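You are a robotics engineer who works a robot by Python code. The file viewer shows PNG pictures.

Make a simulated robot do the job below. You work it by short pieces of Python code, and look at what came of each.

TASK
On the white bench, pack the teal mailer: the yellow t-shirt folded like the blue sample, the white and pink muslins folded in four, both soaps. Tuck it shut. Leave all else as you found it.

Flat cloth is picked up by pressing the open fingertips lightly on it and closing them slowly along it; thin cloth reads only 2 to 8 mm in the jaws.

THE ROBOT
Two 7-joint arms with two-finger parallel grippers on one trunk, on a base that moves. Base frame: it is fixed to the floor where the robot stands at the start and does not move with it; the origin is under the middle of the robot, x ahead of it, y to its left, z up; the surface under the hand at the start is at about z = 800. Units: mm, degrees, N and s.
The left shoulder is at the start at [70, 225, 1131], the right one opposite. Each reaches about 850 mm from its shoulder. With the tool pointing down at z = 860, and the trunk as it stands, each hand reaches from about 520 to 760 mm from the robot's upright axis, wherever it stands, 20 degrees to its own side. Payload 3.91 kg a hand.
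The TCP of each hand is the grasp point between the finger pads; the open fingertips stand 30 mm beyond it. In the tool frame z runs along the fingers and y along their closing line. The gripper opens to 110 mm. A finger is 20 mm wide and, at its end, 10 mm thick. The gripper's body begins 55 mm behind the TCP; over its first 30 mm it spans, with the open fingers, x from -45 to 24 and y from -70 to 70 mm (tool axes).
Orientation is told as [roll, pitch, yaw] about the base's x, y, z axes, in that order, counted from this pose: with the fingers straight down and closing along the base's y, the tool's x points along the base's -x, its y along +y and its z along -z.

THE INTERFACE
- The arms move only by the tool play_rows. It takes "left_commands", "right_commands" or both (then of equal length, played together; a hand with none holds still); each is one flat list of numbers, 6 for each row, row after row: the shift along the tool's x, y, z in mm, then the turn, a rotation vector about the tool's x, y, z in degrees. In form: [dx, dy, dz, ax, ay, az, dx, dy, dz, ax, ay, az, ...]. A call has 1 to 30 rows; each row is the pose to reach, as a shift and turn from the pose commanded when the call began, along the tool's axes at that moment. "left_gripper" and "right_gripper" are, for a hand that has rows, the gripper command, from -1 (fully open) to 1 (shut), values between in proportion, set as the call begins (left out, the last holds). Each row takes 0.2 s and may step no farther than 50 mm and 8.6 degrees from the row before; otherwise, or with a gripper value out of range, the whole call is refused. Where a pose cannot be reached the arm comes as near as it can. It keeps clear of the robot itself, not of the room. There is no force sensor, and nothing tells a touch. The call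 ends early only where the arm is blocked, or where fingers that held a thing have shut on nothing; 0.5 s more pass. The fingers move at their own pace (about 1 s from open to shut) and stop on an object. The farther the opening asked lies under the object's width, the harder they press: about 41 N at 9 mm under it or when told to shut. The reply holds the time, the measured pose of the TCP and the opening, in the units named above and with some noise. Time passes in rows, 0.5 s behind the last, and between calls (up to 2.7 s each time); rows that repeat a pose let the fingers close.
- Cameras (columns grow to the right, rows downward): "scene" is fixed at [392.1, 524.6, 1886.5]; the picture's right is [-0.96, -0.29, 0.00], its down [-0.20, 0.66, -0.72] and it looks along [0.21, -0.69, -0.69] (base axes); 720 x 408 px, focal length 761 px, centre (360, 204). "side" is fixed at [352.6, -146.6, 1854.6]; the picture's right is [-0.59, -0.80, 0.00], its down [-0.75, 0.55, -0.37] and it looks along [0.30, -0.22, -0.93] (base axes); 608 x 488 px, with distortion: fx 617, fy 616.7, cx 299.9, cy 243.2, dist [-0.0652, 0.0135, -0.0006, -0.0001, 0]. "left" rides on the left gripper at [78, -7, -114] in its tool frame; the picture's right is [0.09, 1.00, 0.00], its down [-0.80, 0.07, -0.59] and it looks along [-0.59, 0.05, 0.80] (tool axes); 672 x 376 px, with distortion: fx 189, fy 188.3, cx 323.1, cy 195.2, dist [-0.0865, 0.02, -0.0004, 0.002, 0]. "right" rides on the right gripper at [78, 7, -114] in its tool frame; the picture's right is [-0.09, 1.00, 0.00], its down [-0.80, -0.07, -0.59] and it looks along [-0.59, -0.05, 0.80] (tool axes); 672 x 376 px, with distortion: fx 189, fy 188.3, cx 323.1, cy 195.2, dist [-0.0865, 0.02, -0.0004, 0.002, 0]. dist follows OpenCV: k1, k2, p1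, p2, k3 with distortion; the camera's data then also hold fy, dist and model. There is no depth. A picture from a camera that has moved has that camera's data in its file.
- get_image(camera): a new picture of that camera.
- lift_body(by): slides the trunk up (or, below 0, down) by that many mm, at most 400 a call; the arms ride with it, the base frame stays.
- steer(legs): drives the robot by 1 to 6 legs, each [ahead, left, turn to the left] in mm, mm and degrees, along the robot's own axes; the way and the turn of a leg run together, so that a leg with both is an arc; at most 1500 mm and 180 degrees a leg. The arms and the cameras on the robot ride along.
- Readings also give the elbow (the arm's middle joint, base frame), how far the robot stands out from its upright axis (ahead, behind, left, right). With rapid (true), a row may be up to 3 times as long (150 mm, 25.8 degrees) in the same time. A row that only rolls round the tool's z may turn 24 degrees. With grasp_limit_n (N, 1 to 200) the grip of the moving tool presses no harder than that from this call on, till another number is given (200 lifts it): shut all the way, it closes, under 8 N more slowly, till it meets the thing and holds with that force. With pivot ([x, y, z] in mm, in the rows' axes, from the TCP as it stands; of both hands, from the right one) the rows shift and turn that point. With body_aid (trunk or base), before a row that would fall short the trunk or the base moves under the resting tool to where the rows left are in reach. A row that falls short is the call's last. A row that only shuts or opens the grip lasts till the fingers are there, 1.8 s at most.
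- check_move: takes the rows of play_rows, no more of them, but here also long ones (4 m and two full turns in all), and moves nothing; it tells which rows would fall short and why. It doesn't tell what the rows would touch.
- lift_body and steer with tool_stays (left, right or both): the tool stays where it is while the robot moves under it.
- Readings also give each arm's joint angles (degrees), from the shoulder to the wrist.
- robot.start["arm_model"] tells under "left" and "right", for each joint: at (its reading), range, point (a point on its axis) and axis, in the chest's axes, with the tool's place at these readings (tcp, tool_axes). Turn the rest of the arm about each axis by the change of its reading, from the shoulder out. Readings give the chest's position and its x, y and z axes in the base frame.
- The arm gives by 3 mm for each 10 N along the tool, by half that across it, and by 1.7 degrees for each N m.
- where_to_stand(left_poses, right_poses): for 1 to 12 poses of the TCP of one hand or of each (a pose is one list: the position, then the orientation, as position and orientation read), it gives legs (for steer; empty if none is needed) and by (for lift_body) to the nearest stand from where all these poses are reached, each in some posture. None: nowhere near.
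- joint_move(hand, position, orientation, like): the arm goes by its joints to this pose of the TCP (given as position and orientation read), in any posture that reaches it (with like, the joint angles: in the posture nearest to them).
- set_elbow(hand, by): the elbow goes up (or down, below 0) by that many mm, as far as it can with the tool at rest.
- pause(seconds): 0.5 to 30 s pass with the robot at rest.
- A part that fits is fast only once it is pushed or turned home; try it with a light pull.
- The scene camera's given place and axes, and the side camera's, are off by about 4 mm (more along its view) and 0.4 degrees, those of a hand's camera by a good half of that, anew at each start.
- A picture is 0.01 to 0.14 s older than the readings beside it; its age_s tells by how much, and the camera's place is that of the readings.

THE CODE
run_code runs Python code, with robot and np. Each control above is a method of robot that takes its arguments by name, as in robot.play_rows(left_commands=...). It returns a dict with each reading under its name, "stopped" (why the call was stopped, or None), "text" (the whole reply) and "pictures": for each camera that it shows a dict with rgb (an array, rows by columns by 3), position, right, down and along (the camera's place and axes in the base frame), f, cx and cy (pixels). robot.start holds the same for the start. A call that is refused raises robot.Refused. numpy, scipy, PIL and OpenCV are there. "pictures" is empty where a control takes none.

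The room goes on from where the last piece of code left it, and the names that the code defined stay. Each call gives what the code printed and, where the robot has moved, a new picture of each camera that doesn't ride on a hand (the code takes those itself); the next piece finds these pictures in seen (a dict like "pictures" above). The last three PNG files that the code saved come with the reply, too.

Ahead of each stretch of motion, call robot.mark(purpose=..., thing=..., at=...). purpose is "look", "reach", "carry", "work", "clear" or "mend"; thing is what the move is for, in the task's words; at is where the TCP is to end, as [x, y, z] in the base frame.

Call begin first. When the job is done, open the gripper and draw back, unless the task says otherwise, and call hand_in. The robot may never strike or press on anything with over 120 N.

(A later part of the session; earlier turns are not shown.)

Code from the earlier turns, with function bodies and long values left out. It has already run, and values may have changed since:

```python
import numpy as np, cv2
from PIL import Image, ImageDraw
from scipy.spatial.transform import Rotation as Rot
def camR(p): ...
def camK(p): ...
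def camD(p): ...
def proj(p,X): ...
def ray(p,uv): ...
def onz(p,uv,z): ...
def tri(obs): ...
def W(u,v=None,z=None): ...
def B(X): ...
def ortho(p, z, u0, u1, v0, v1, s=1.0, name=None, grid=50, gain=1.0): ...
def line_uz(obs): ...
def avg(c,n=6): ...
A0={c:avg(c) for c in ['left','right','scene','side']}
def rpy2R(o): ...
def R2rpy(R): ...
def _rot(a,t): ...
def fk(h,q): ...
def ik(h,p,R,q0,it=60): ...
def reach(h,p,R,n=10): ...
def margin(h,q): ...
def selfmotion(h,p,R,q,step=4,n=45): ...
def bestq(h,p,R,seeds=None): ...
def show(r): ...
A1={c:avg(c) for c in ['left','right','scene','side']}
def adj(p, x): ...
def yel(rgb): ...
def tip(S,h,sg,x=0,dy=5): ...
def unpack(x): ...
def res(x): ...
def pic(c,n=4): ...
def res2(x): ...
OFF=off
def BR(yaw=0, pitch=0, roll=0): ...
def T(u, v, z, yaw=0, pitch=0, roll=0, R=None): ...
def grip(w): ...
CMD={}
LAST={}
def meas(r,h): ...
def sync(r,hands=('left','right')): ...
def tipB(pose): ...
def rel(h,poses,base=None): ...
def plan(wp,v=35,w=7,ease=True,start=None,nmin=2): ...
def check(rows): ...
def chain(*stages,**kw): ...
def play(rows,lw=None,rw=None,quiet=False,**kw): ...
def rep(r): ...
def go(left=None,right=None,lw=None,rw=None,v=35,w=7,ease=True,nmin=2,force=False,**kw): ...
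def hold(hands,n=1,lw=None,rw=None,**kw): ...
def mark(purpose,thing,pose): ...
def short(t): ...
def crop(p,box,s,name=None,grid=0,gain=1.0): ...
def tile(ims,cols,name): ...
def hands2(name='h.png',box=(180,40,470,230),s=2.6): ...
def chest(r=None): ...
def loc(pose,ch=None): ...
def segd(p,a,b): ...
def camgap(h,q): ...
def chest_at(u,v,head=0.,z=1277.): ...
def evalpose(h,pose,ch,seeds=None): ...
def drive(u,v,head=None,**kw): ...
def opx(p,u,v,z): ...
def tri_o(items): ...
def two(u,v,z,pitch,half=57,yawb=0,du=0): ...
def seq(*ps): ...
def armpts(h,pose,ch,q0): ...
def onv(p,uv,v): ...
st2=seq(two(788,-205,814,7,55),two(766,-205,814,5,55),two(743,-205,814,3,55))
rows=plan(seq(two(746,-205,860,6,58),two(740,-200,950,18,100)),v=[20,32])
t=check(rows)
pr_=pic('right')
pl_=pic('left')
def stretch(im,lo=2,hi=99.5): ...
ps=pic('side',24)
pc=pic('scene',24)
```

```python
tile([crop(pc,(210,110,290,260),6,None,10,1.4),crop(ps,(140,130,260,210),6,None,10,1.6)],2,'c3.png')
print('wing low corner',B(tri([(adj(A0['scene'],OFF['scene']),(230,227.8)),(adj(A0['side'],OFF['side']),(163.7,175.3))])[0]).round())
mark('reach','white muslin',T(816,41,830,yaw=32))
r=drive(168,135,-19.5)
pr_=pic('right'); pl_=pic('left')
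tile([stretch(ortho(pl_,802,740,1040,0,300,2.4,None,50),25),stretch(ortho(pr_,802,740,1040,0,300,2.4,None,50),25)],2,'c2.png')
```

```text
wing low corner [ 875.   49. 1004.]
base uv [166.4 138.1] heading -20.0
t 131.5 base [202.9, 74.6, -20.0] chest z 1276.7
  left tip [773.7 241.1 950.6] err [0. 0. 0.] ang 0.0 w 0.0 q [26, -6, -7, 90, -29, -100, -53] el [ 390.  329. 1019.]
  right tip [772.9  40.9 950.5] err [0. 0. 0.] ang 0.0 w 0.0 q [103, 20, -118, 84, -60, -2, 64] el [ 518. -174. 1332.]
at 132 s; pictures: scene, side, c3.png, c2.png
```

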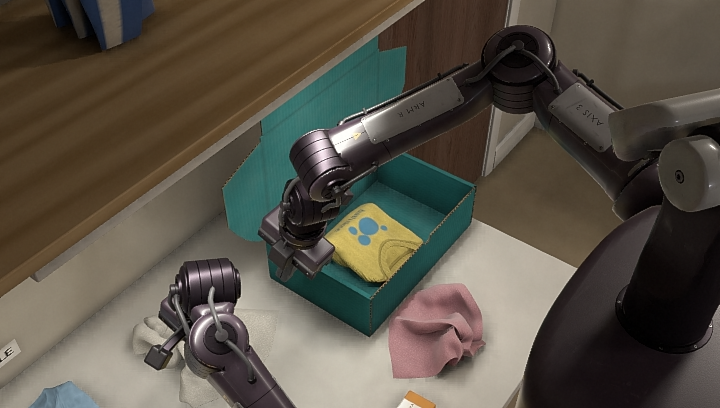

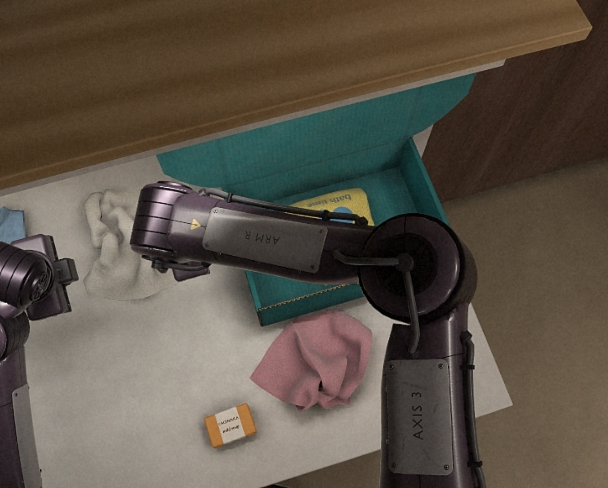

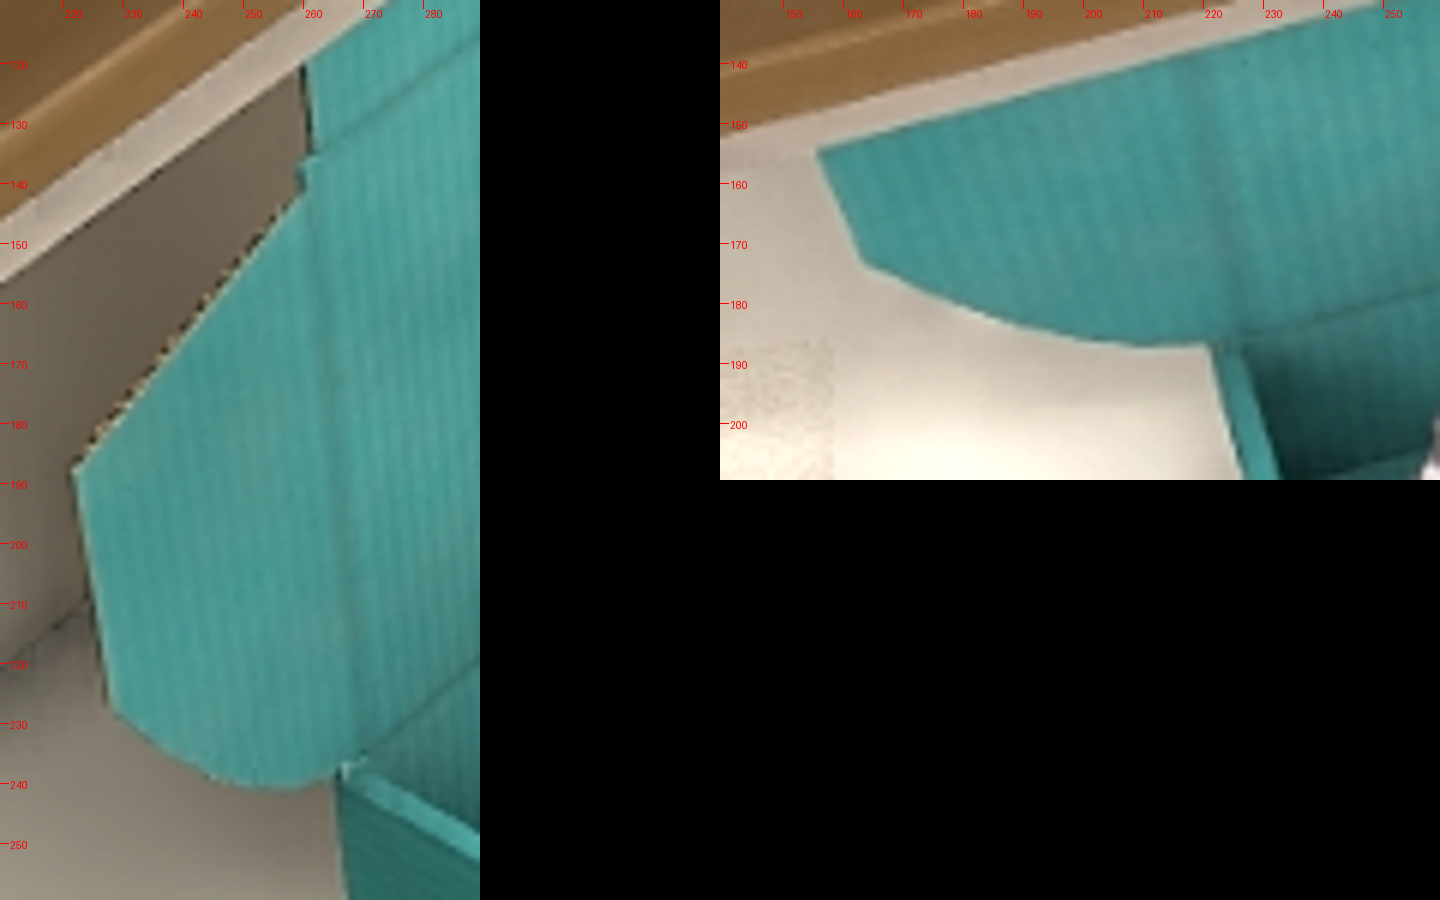

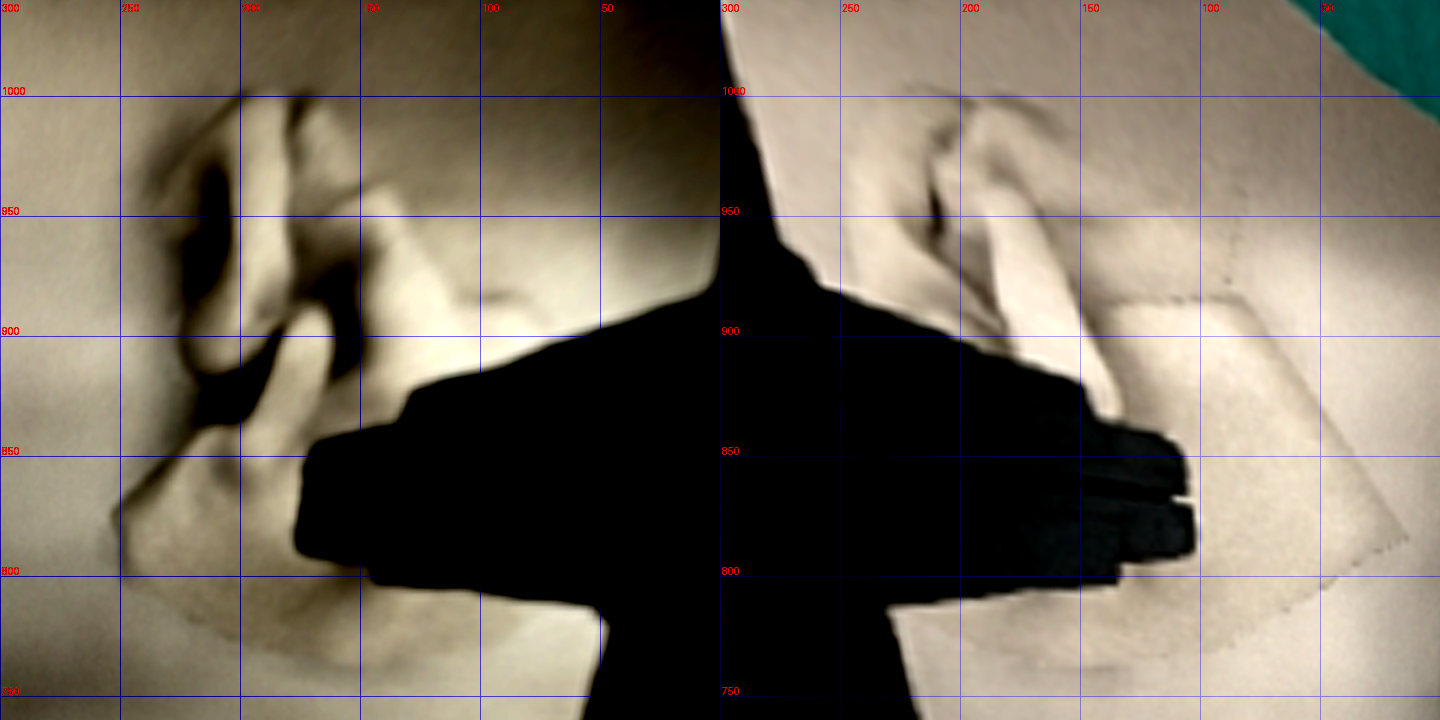

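```python
app={'left':[T(785,240,890,yaw=-50,pitch=12),T(798,228,835,yaw=-28,pitch=3)],'right':[T(790,48,900,yaw=48,pitch=10),T(814,44,830,yaw=30,pitch=2)]}
fin={'left':[T(800,226,799,yaw=-28)],'right':[T(815,43,799,yaw=30)]}
t=check(chain(app,fin)); print(short(t)); assert 'every' in t,t
r=play(plan(app),lw=31,rw=31)
pr_=pic('right',8); pl_=pic('left',8)
tile([stretch(crop(pl_,(230,90,430,220),4,None,10),28),stretch(crop(pr_,(230,90,430,220),4,None,10),28),stretch(ortho(pl_,801,750,880,160,290,5,None,10),35),stretch(ortho(pr_,801,750,880,-10,120,5,None,10),35)],2,'c2.png')
```

```text
right hand would fall short: row 13, 14 (row 13: joint 3 at its end (1 is at the shoulder); short by 12.0 mm and 1.0 degrees; another posture of the arm reaches the last pose)
Traceback (most recent call last):
  File "code69", line 4, in <module>
    t=check(chain(app,fin)); print(short(t)); assert 'every' in t,t
                                                     ^^^^^^^^^^^^
AssertionError: right hand would fall short: row 13, 14 (row 13: joint 3 at its end (1 is at the shoulder); short by 12.0 mm and 1.0 degrees; another posture of the arm reaches the last pose; with body_aid the robot looks for a place from which the rows are in reach)
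at 132 s; pictures: scene, side
```

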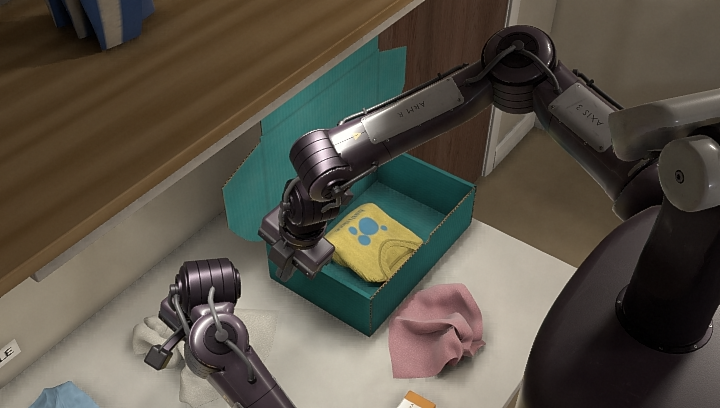

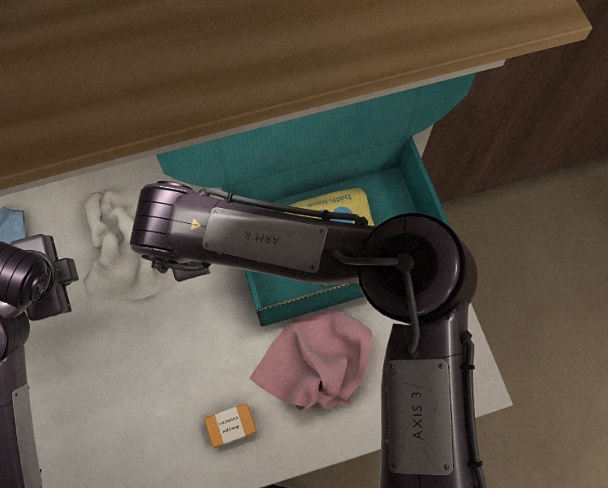

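```python
def TT(u,v,z,yaw,lean=0,side=0):
    # lean: about the tool's closing line, fingers away from the camera side; side: about the tool's x
    R=BR(yaw)@Rot.from_euler('y',-lean,degrees=True).as_matrix()@Rot.from_euler('x',side,degrees=True).as_matrix(); return T(u,v,z,R=R)
print(B(TT(0,0,0,0,10)[1][:,2]))
for ln in (3,4,5,6,8):
    app={'left':[T(785,240,890,yaw=-50,pitch=12),T(798,228,835,yaw=-28,pitch=3)],'right':[T(790,48,900,yaw=48,pitch=10),TT(814,44,830,30,ln)]}
    fin={'left':[T(800,226,799,yaw=-28)],'right':[TT(815,43,799,30,ln)]}
    t=check(chain(app,fin)); print(ln,short(t))
    if 'every' in t: break
assert 'every' in t
r=play(plan(app),lw=31,rw=31)
pr_=pic('right',8); pl_=pic('left',8)
tile([stretch(crop(pl_,(230,90,430,220),4,None,10),28),stretch(crop(pr_,(230,90,430,220),4,None,10),28),stretch(ortho(pl_,801,750,880,160,290,5,None,10),35),stretch(ortho(pr_,801,750,880,-10,120,5,None,10),35)],2,'c2.png')
```

```text
[ 1.73648178e-01 -6.52512067e-18 -9.84807753e-01]
3 every row is in reach
t 134.3 base [203.1, 74.9, -20.0] chest z 1277.4
  left tip [798.5 229.8 834.9] err [ 0.5  1.8 -0.1] ang 0.3 w 30.9 q [36, -8, -12, 57, 1, -91, -14] el [ 431.  319. 1050.]
  right tip [817.5  47.8 829.7] err [ 3.5  3.8 -0.3] ang 0.2 w 30.9 q [78, -10, -128, 16, -63, 29, 97] el [ 521.  -20. 1207.]
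at 134 s; pictures: scene, side, c2.png
```

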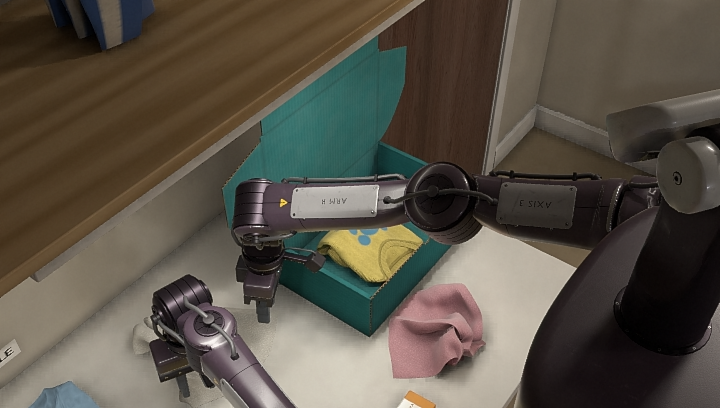

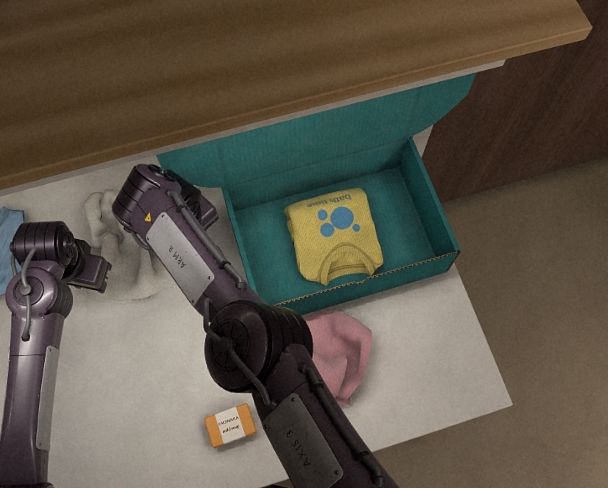

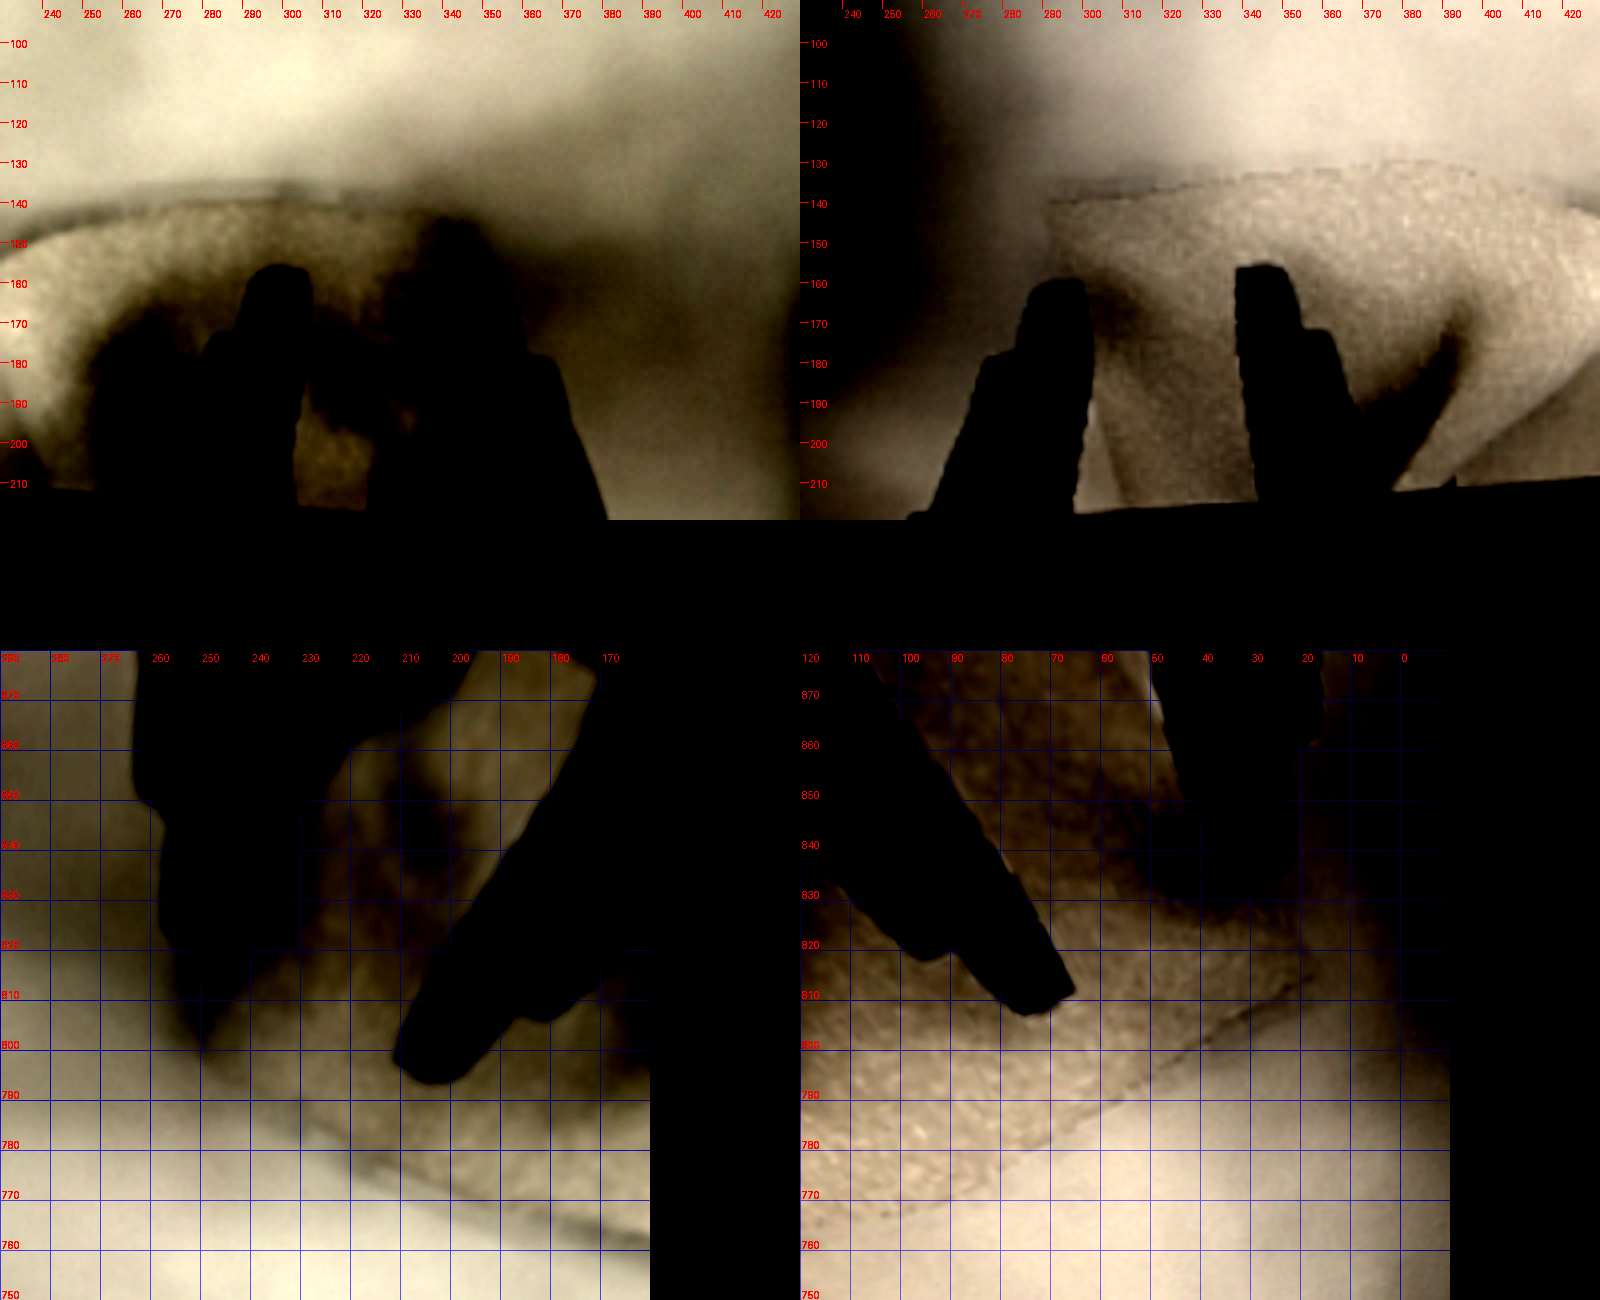

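```python
def enh(p,sig=6,k=3.0):
    f=p['rgb'].astype(np.float32); g=f.mean(2); m=(g>70).astype(np.float32)
    b=cv2.GaussianBlur(g*m,(0,0),sig)/np.maximum(cv2.GaussianBlur(m,(0,0),sig),1e-3)
    o=150+k*150*(g/np.maximum(b,1)-1); o=np.where(m>0,o,g*.6)
    q=dict(p); q['rgb']=np.clip(o[...,None]*(f+1)/(g[...,None]+1),0,255).astype(np.uint8); return q
pc=pic('scene',16); ps=pic('side',16)
tile([crop(enh(pl_),(270,110,400,220),6,None,10),crop(enh(pr_),(250,110,380,220),6,None,10),crop(enh(adj(A1['side'],OFF['side'])),(70,240,140,305),10,None,10),crop(enh(adj(A1['scene'],OFF['scene'])),(160,350,230,408),10,None,10)],2,'c2.png')
```

```text
at 134 s; pictures: c2.png
```

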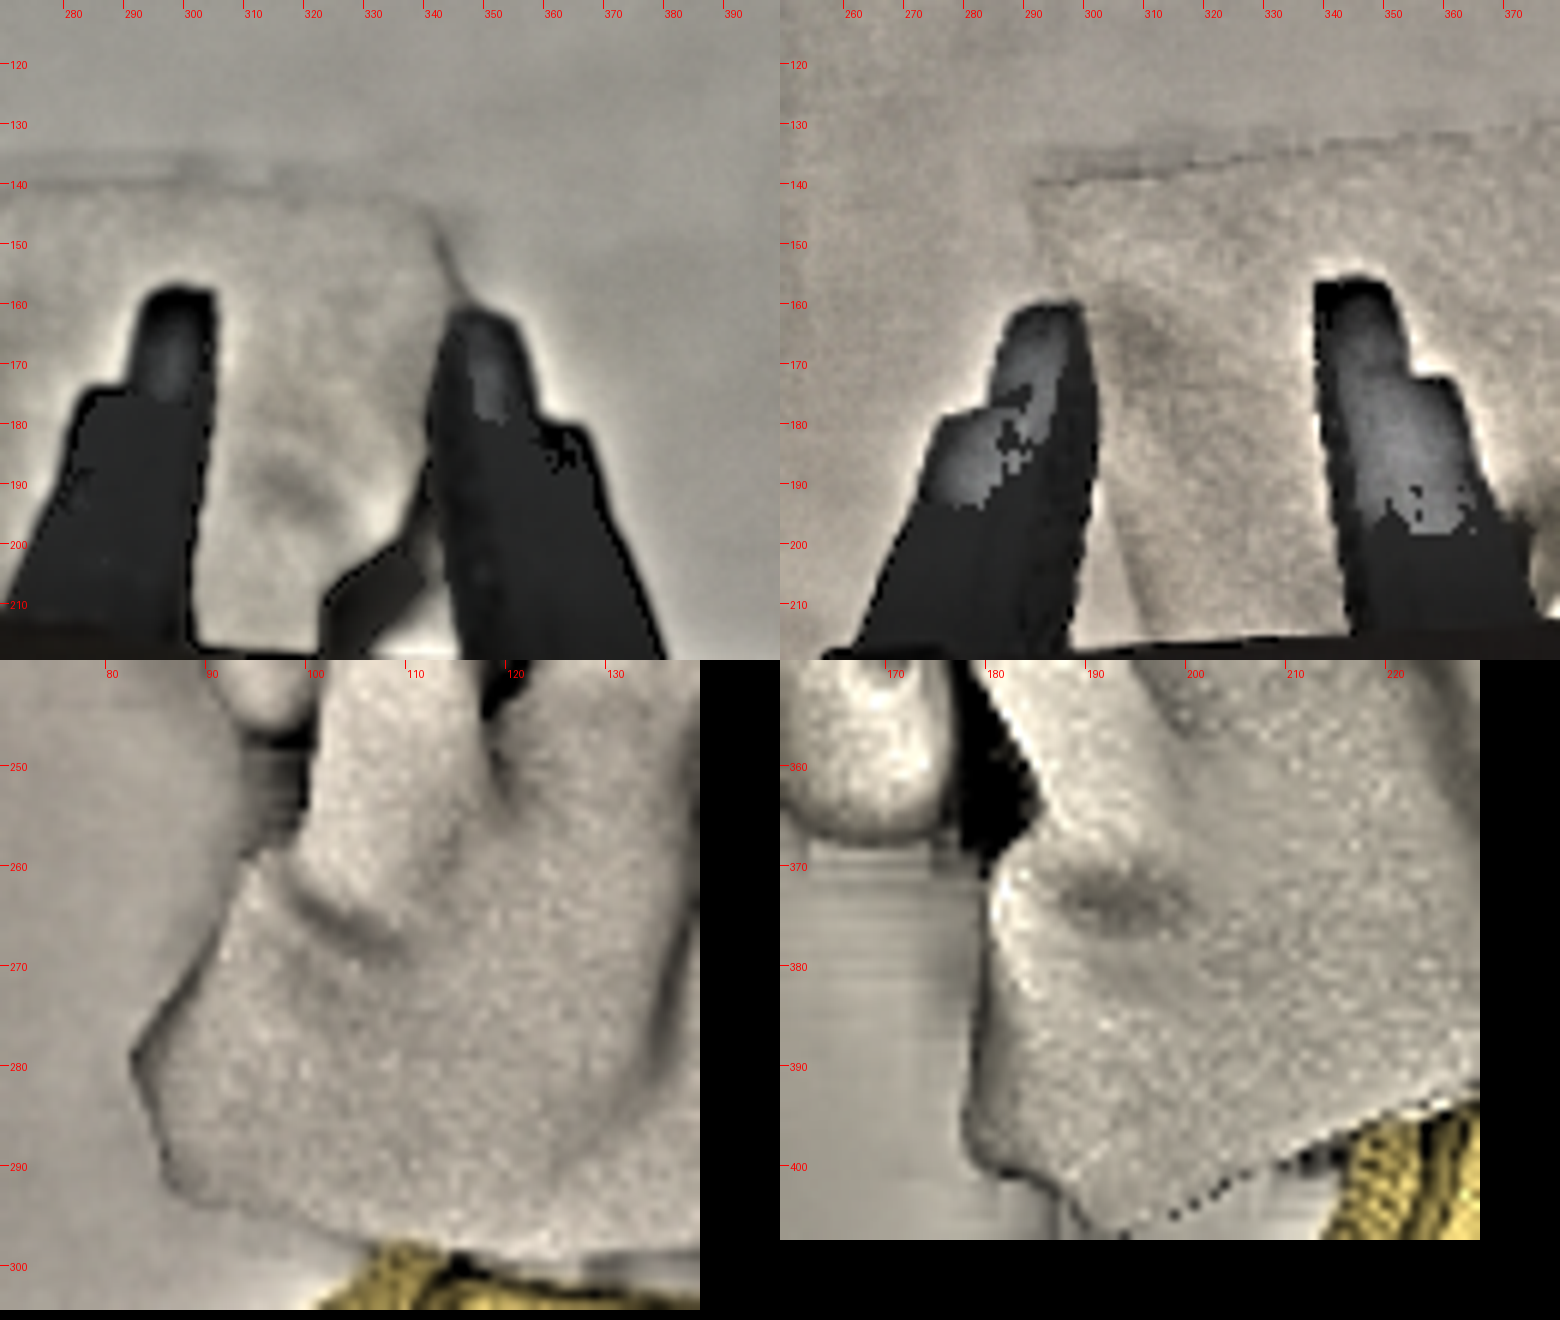

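```python
mark('reach','white muslin',TT(814,40,798.5,30,4))
r=go(left=[T(793,218,798.5,yaw=-30)],right=[TT(813,39,798.5,30,5)],v=10)
```

```text
t 135.9 base [203.1, 74.9, -20.0] chest z 1276.6
  left tip [793.8 220.5 800.7] err [0.8 2.5 2.2] ang 0.1 w 30.9 q [40, -9, -11, 46, 0, -87, -15] el [ 443.  312. 1062.]
  right tip [816.5  42.7 802. ] err [3.5 3.7 3.5] ang 0.2 w 30.9 q [76, -7, -126, 19, -58, 26, 99] el [ 522.  -35. 1196.]
at 136 s; pictures: scene, side
```

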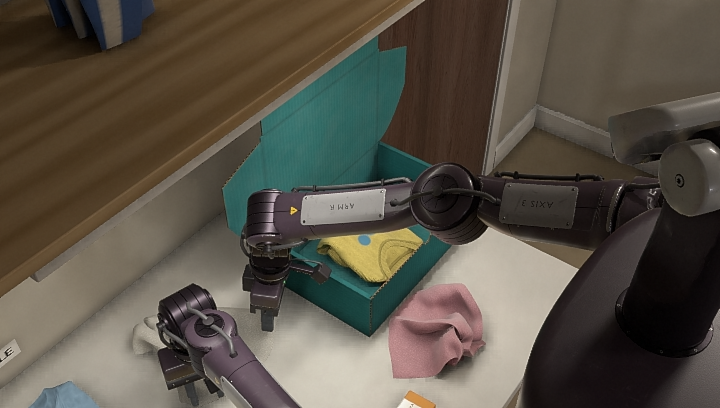

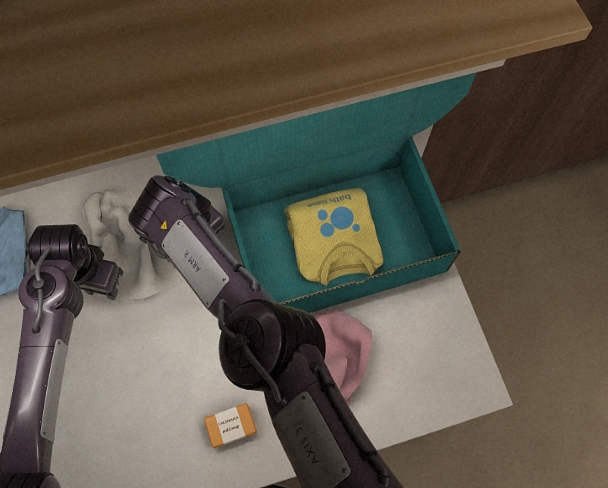

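```python
r=hold(['left','right'],6,lw=0,rw=0,grasp_limit_n=7)
pr_=pic('right',6); pl_=pic('left',6)
tile([crop(enh(pl_),(250,110,400,220),5,None,10),crop(enh(pr_),(260,110,410,220),5,None,10)],2,'c2.png')
```

```text
t 140.2 base [203.1, 74.9, -20.0] chest z 1276.5
  left tip [794.  219.8 800.6] err [1.  1.8 2.1] ang 0.4 w 1.9 q [40, -9, -11, 47, 0, -87, -15] el [ 443.  312. 1061.]
  right tip [817.1  41.7 802. ] err [4.1 2.7 3.5] ang 0.1 w 0.0 q [76, -7, -127, 19, -58, 26, 99] el [ 521.  -33. 1195.]
at 140 s; pictures: scene, side, c2.png
```

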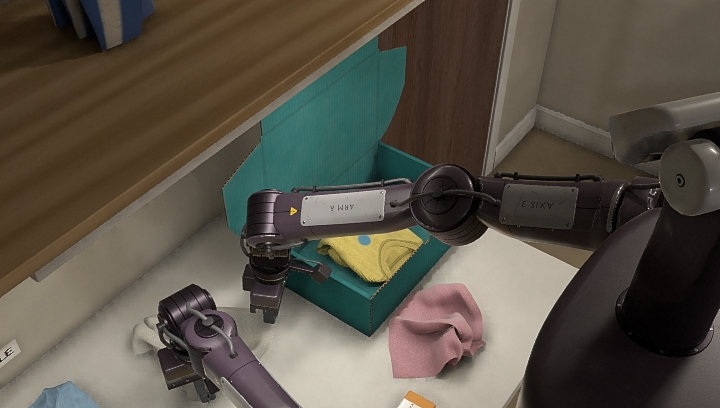

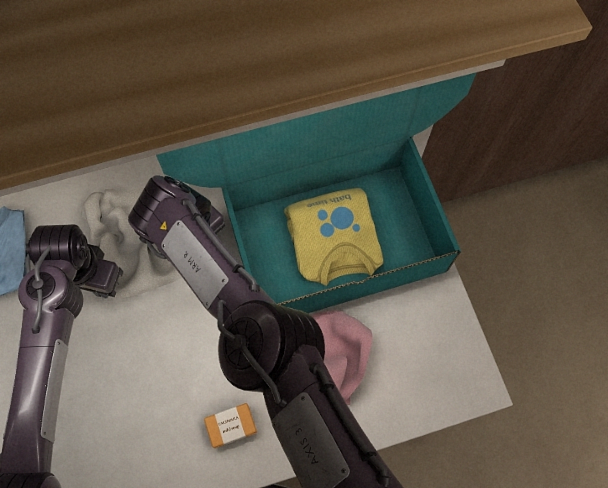

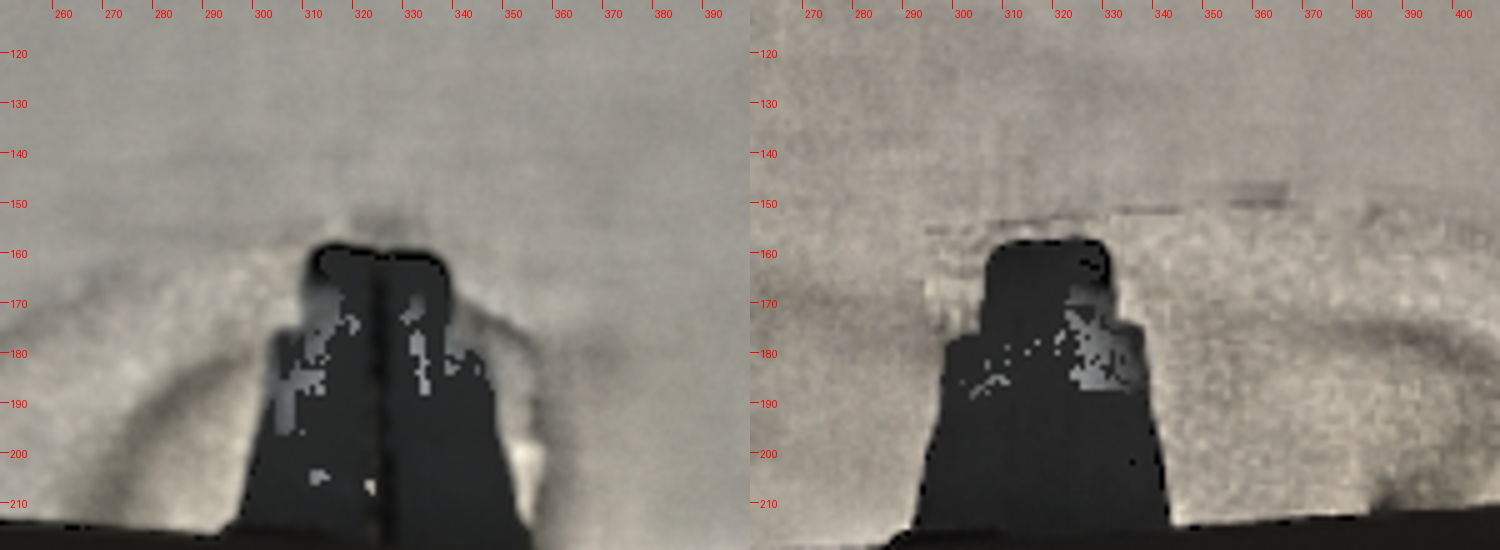

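```python
r=LAST['r']
for h in ('left','right'):
    m=meas(r,h); d=tipB(m)-tipB(CMD[h]); d[2]=0; CMD[h]=(CMD[h][0]+W(d),CMD[h][1])
wp={'left':[T(793,220,806,yaw=-30),T(700,270,812,yaw=-30,pitch=4),T(585,325,810,yaw=-30,pitch=8)],
    'right':[TT(812,43,835,30,6),T(765,45,900,yaw=30,pitch=10),T(700,20,950,yaw=30,pitch=15)]}
rows=plan(wp,v=[18,28,28]); t=check(rows); print(short(t)); assert 'every' in t
mark('work','white muslin',rows['left'][-1])
r=play(rows,lw=0,rw=38,grasp_limit_n=20)
pr_=pic('right',6); pl_=pic('left',6); ps=pic('side',12)
tile([ortho(enh(p,8,2.5),802,480,920,20,440,1.7,None,50) for p in (ps,pr_)],2,'c2.png')
```

```text
every row is in reach
t 144.1 base [203.1, 74.9, -20.0] chest z 1276.8
  left tip [583.7 324.8 809.2] err [-1.3 -0.2 -0.8] ang 0.1 w 1.5 q [-12, 4, -10, 113, 8, -93, -27] el [198. 384. 980.]
  right tip [695.8  19.  950.2] err [-4.2 -1.   0.2] ang 0.3 w 38.1 q [97, 32, -107, 100, -71, -10, 127] el [ 497. -230. 1305.]
at 144 s; pictures: scene, side, c2.png
```

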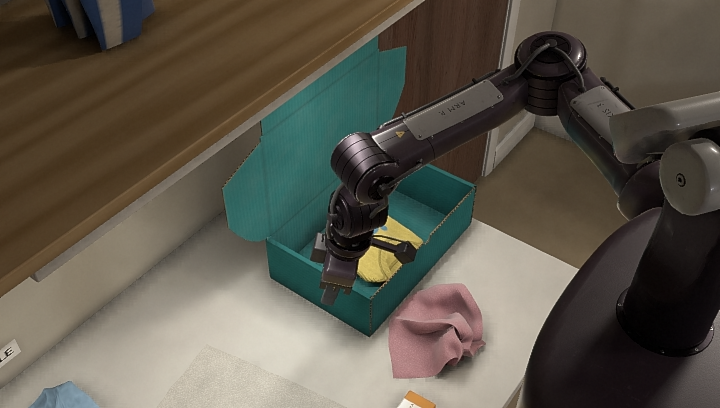

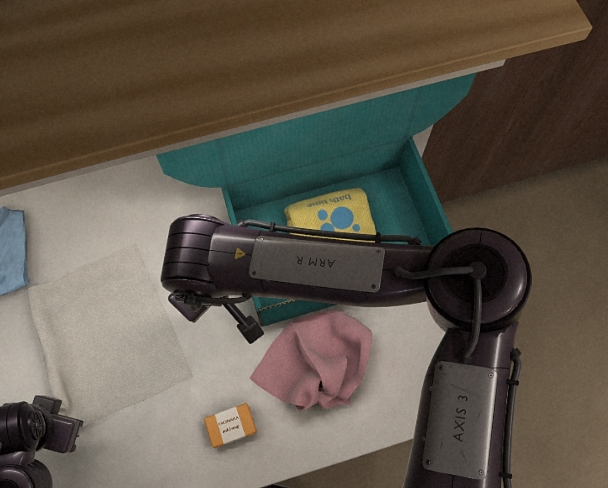

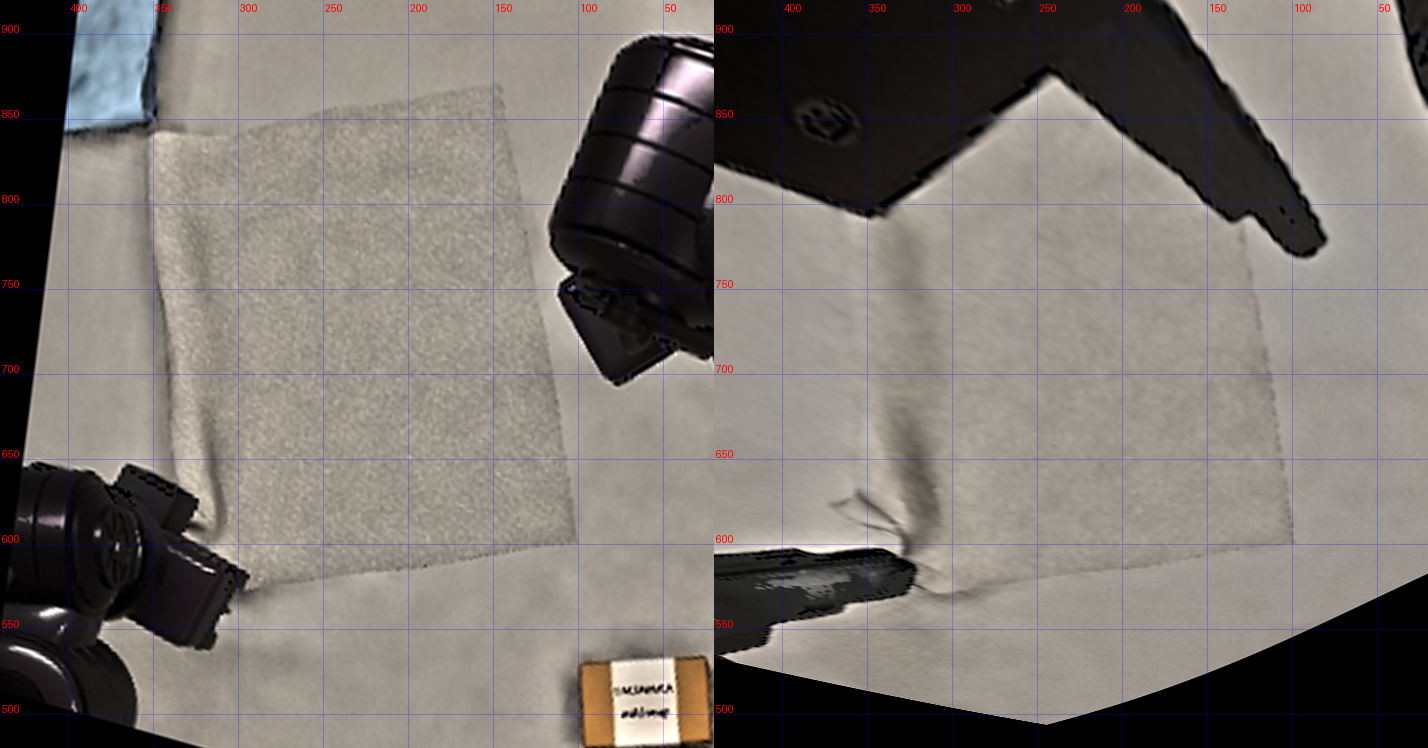

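```python
sync(LAST['r'])
wp={'left':[T(503,376,809,yaw=-28,pitch=10)]}
out={'left':[T(500,378,835,yaw=-26,pitch=14),T(480,360,880,yaw=-15,pitch=26)]}
t=check(chain(wp,out)); print(short(t)); assert 'every' in t
mark('work','white muslin',wp['left'][-1])
r=play(plan(wp,v=24),quiet=True)
mark('clear','white muslin',out['left'][-1])
r=hold(['left'],1,lw=38,quiet=True)
r=play(plan(out,v=[18,30]))
pr_=pic('right',6); pl_=pic('left',6); ps=pic('side',12)
tile([ortho(enh(p,8,2.5),801,430,860,100,480,1.5,None,50) for p in (ps,pr_,pl_)],3,'c2.png')
```

```text
left hand would fall short: row 10 (row 10: joint 4 at its end (1 is at the shoulder); short by 3.0 mm and 1.0 degrees; another posture of the arm reaches the last pose)
Traceback (most recent call last):
  File "code75", line 5, in <module>
    t=check(chain(wp,out)); print(short(t)); assert 'every' in t
                                                    ^^^^^^^^^^^^
AssertionError
at 144 s; pictures: scene, side
```

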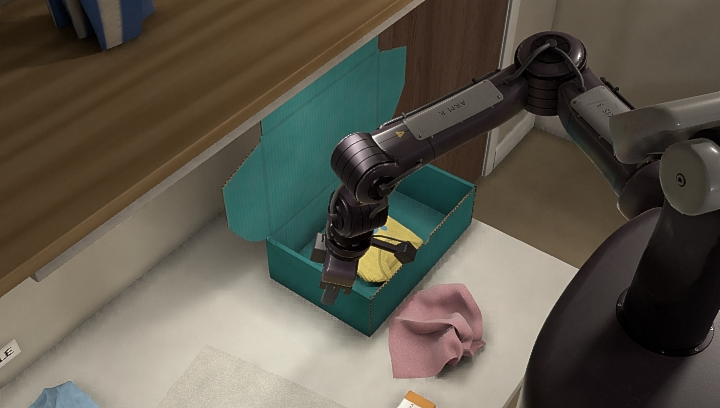

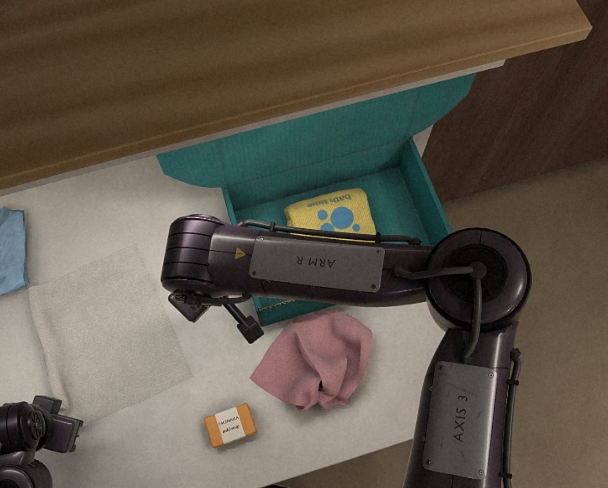

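```python
out={'left':[T(502,378,832,yaw=-26,pitch=12),T(505,345,848,yaw=-15,pitch=16)]}
t=check(chain(wp,out)); print(short(t)); assert 'every' in t
mark('work','white muslin',wp['left'][-1])
r=play(plan(wp,v=24),quiet=True)
mark('clear','white muslin',out['left'][-1])
r=hold(['left'],1,lw=38,quiet=True)
r=play(plan(out,v=[18,30]))
pr_=pic('right',6); pl_=pic('left',6); ps=pic('side',12)
tile([ortho(enh(p,8,2.5),801,430,860,100,480,1.5,None,50) for p in (ps,pr_,pl_)],3,'c2.png')
```

```text
every row is in reach
t 148.2 base [203.1, 74.9, -20.0] chest z 1276.8
  left tip [505.7 344.5 847.6] err [ 0.7 -0.5 -0.4] ang 0.4 w 37.6 q [-34, 8, -9, 134, 14, -83, -16] el [  90.  407. 1020.]
  right tip [695.7  19.3 950.1] err [-0.1  0.3 -0.1] ang 0.0 w 38.1 q [97, 32, -107, 100, -71, -10, 127] el [ 497. -230. 1305.]
at 148 s; pictures: scene, side, c2.png
```

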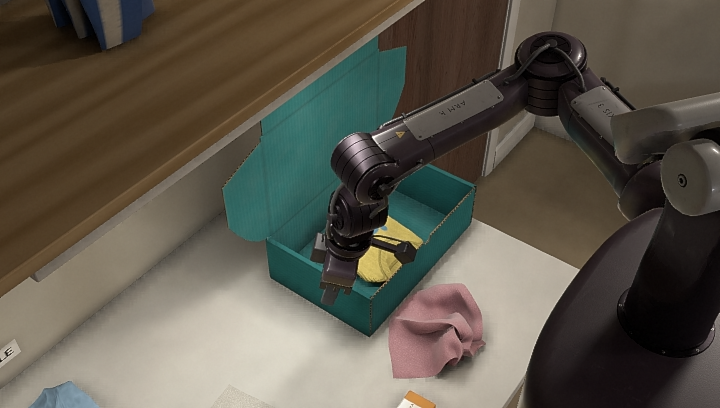

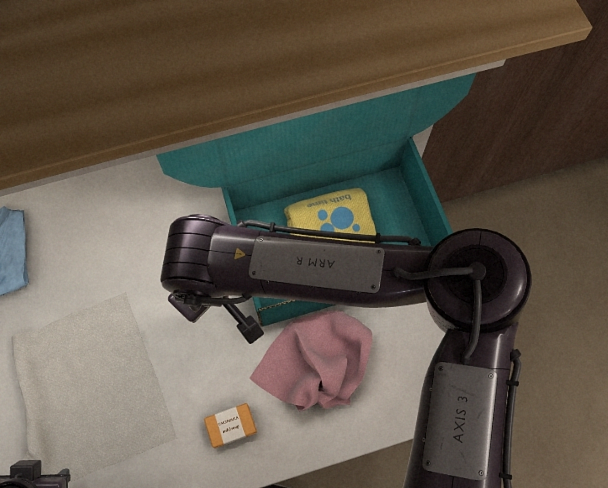

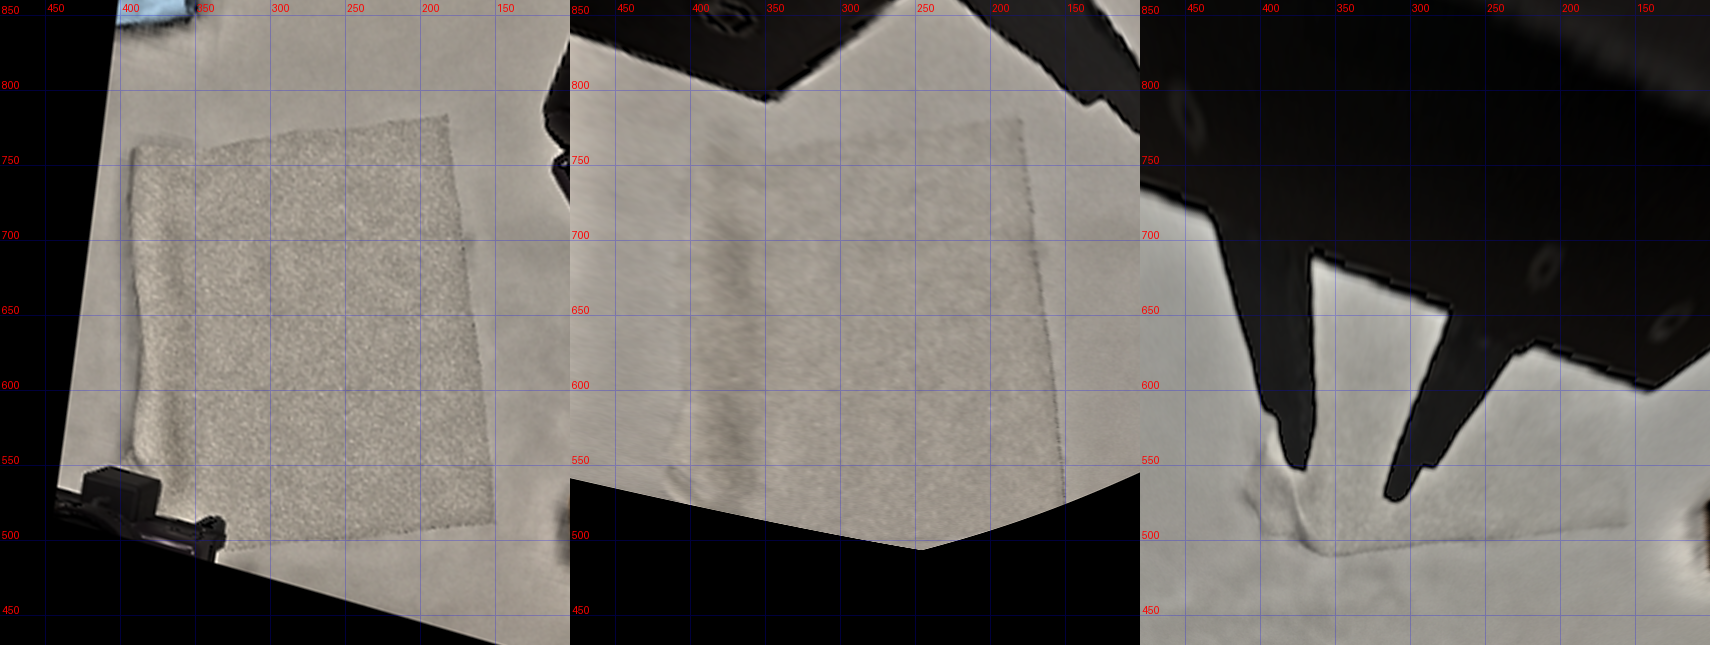

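```python
for bu,bv,hd in ((150,200,0),(150,215,-4),(160,215,-4),(140,200,0)):
    ch=chest_at(bu,bv,hd); print(bu,bv,hd)
    print('  L',[evalpose('left',p,ch)[:3] for p in (T(507,287,799,yaw=7),T(500,230,935,pitch=22),T(500,230,935,pitch=28),T(500,378,815,pitch=6,roll=-15))])
    print('  R',[evalpose('right',p,ch)[:3] for p in (T(754,316,799,yaw=7),T(748,230,935,pitch=8),T(748,378,815,pitch=8),T(748,378,815,pitch=15,roll=-10))])
```

```text
150 200 0
  L ['15 ', '11 ', '16 ', '16 ']
  R ['21 ', '10 ', '18 ', '--']
150 215 -4
  L ['15 ', '10 ', '14 ', '16 ']
  R ['14 ', '12 ', '15 ', '13 ']
160 215 -4
  L ['15 ', '10 ', '14 ', '17 ']
  R ['17 ', '11 ', '16 ', '13 ']
140 200 0
  L ['15 ', '12 ', '17 ', '16 ']
  R ['17 ', '11 ', '18 ', '--']
at 148 s; pictures: none, as the robot has not moved
```

```python
mark('reach','white muslin',T(754,316,820,yaw=7))
r=drive(155,210,-2,tool_stays='left')
app={'left':[T(507,287,818,yaw=7)],'right':[T(753,316,818,yaw=7)]}
f={'left':[T(507,287,798.5,yaw=7),T(505,275,860,yaw=5,pitch=12),T(500,232,935,yaw=0,pitch=24),T(500,250,915,yaw=0,pitch=21),T(500,320,855,yaw=0,pitch=12,roll=-8),T(500,378,818,pitch=4,roll=-15)],
   'right':[T(753,316,798.5,yaw=7),T(752,296,860,yaw=5,pitch=3),T(748,232,935,yaw=0,pitch=8),T(748,250,915,pitch=8),T(748,320,855,pitch=8),T(748,378,818,pitch=10,roll=-4)]}
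t=check(chain(app,f)); print(short(t)); assert 'every' in t
r=play(plan(app),lw=36,rw=36)
pr_=pic('right',6); pl_=pic('left',6); ps=pic('side',12)
tile([ortho(enh(p,8,2.5),801,430,860,100,480,1.5,None,50) for p in (ps,pr_,pl_)],3,'c2.png')
```

```text
base uv [157.8 212.6] heading -2.3
t 151.5 base [219.7, 147.7, -2.3] chest z 1276.8
  left tip [506.3 341.9 847.8] err [0. 0. 0.] ang 0.0 w 37.6 q [-4, 15, -44, 119, 10, -91, 5] el [133. 509. 984.]
  right tip [697.2 257.1 950.1] err [0. 0. 0.] ang 0.0 w 38.1 q [97, 32, -107, 100, -71, -10, 127] el [ 584.  -40. 1305.]
left hand would fall short: row 20, 21 (row 20: the arm would meet the robot's body; short by 30.0 mm and 5.0 degrees; another posture of the arm reaches the last pose)
Traceback (most recent call last):
  File "code78", line 7, in <module>
    t=check(chain(app,f)); print(short(t)); assert 'every' in t
                                                   ^^^^^^^^^^^^
AssertionError
at 152 s; pictures: scene, side
```

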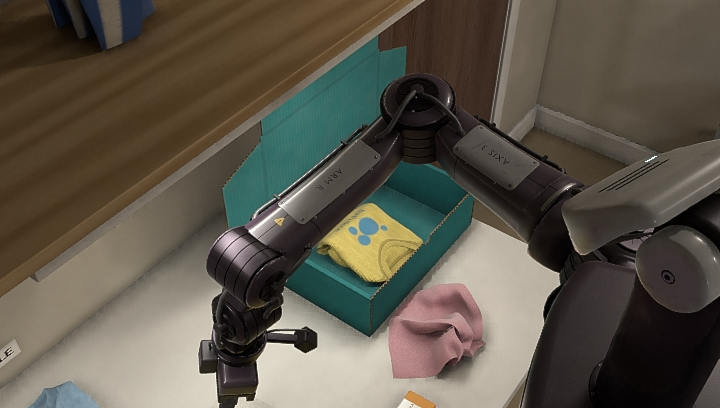

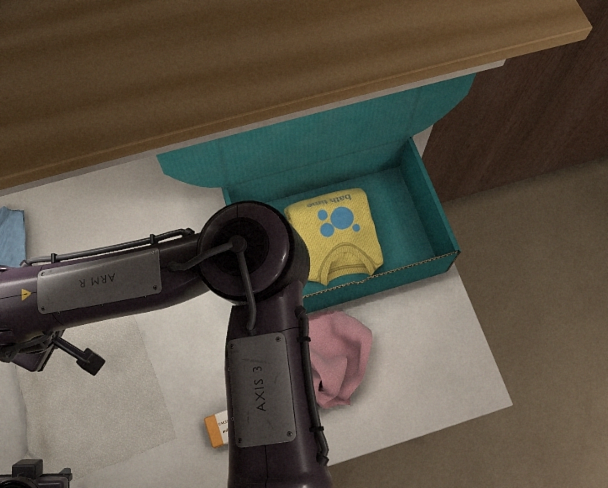

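```python
def mk(p1,p2,p3,p4,rl):
    return {'left':[T(507,287,798.5,yaw=7),T(505,275,860,yaw=5,pitch=14),T(500,232,935,yaw=0,pitch=p1),T(500,250,915,yaw=0,pitch=p2),T(500,320,855,yaw=0,pitch=p3,roll=rl/3),T(500,378,818,pitch=p4,roll=rl)],
   'right':f['right']}
for a in ((26,25,18,10,-12),(26,25,16,6,0),(28,27,20,14,-15)):
    print(a,short(check(chain(app,mk(*a)))))
r=play(plan(app),lw=36,rw=36)
pr_=pic('right',6); pl_=pic('left',6); ps=pic('side',12)
tile([ortho(enh(p,8,2.5),801,430,860,100,480,1.5,None,50) for p in (ps,pr_,pl_)],3,'c2.png')
```

```text
(26, 25, 18, 10, -12) every row is in reach
(26, 25, 16, 6, 0) every row is in reach
(28, 27, 20, 14, -15) left hand would fall short: row 20, 21 (row 20: the arm would meet the robot's body; short by 5.0 mm and 1.0 degrees; another posture of the arm reaches the last pose)
t 154.2 base [219.7, 147.7, -2.3] chest z 1276.9
  left tip [506.6 288.9 817.6] err [-0.4  1.9 -0.4] ang 0.2 w 37.6 q [3, 1, -47, 102, 14, -103, 23] el [189. 449. 978.]
  right tip [753.3 316.9 817.9] err [ 0.3  0.9 -0.1] ang 0.3 w 35.0 q [78, 1, -106, 37, -70, 5, 138] el [ 567.  117. 1209.]
at 154 s; pictures: scene, side, c2.png
```

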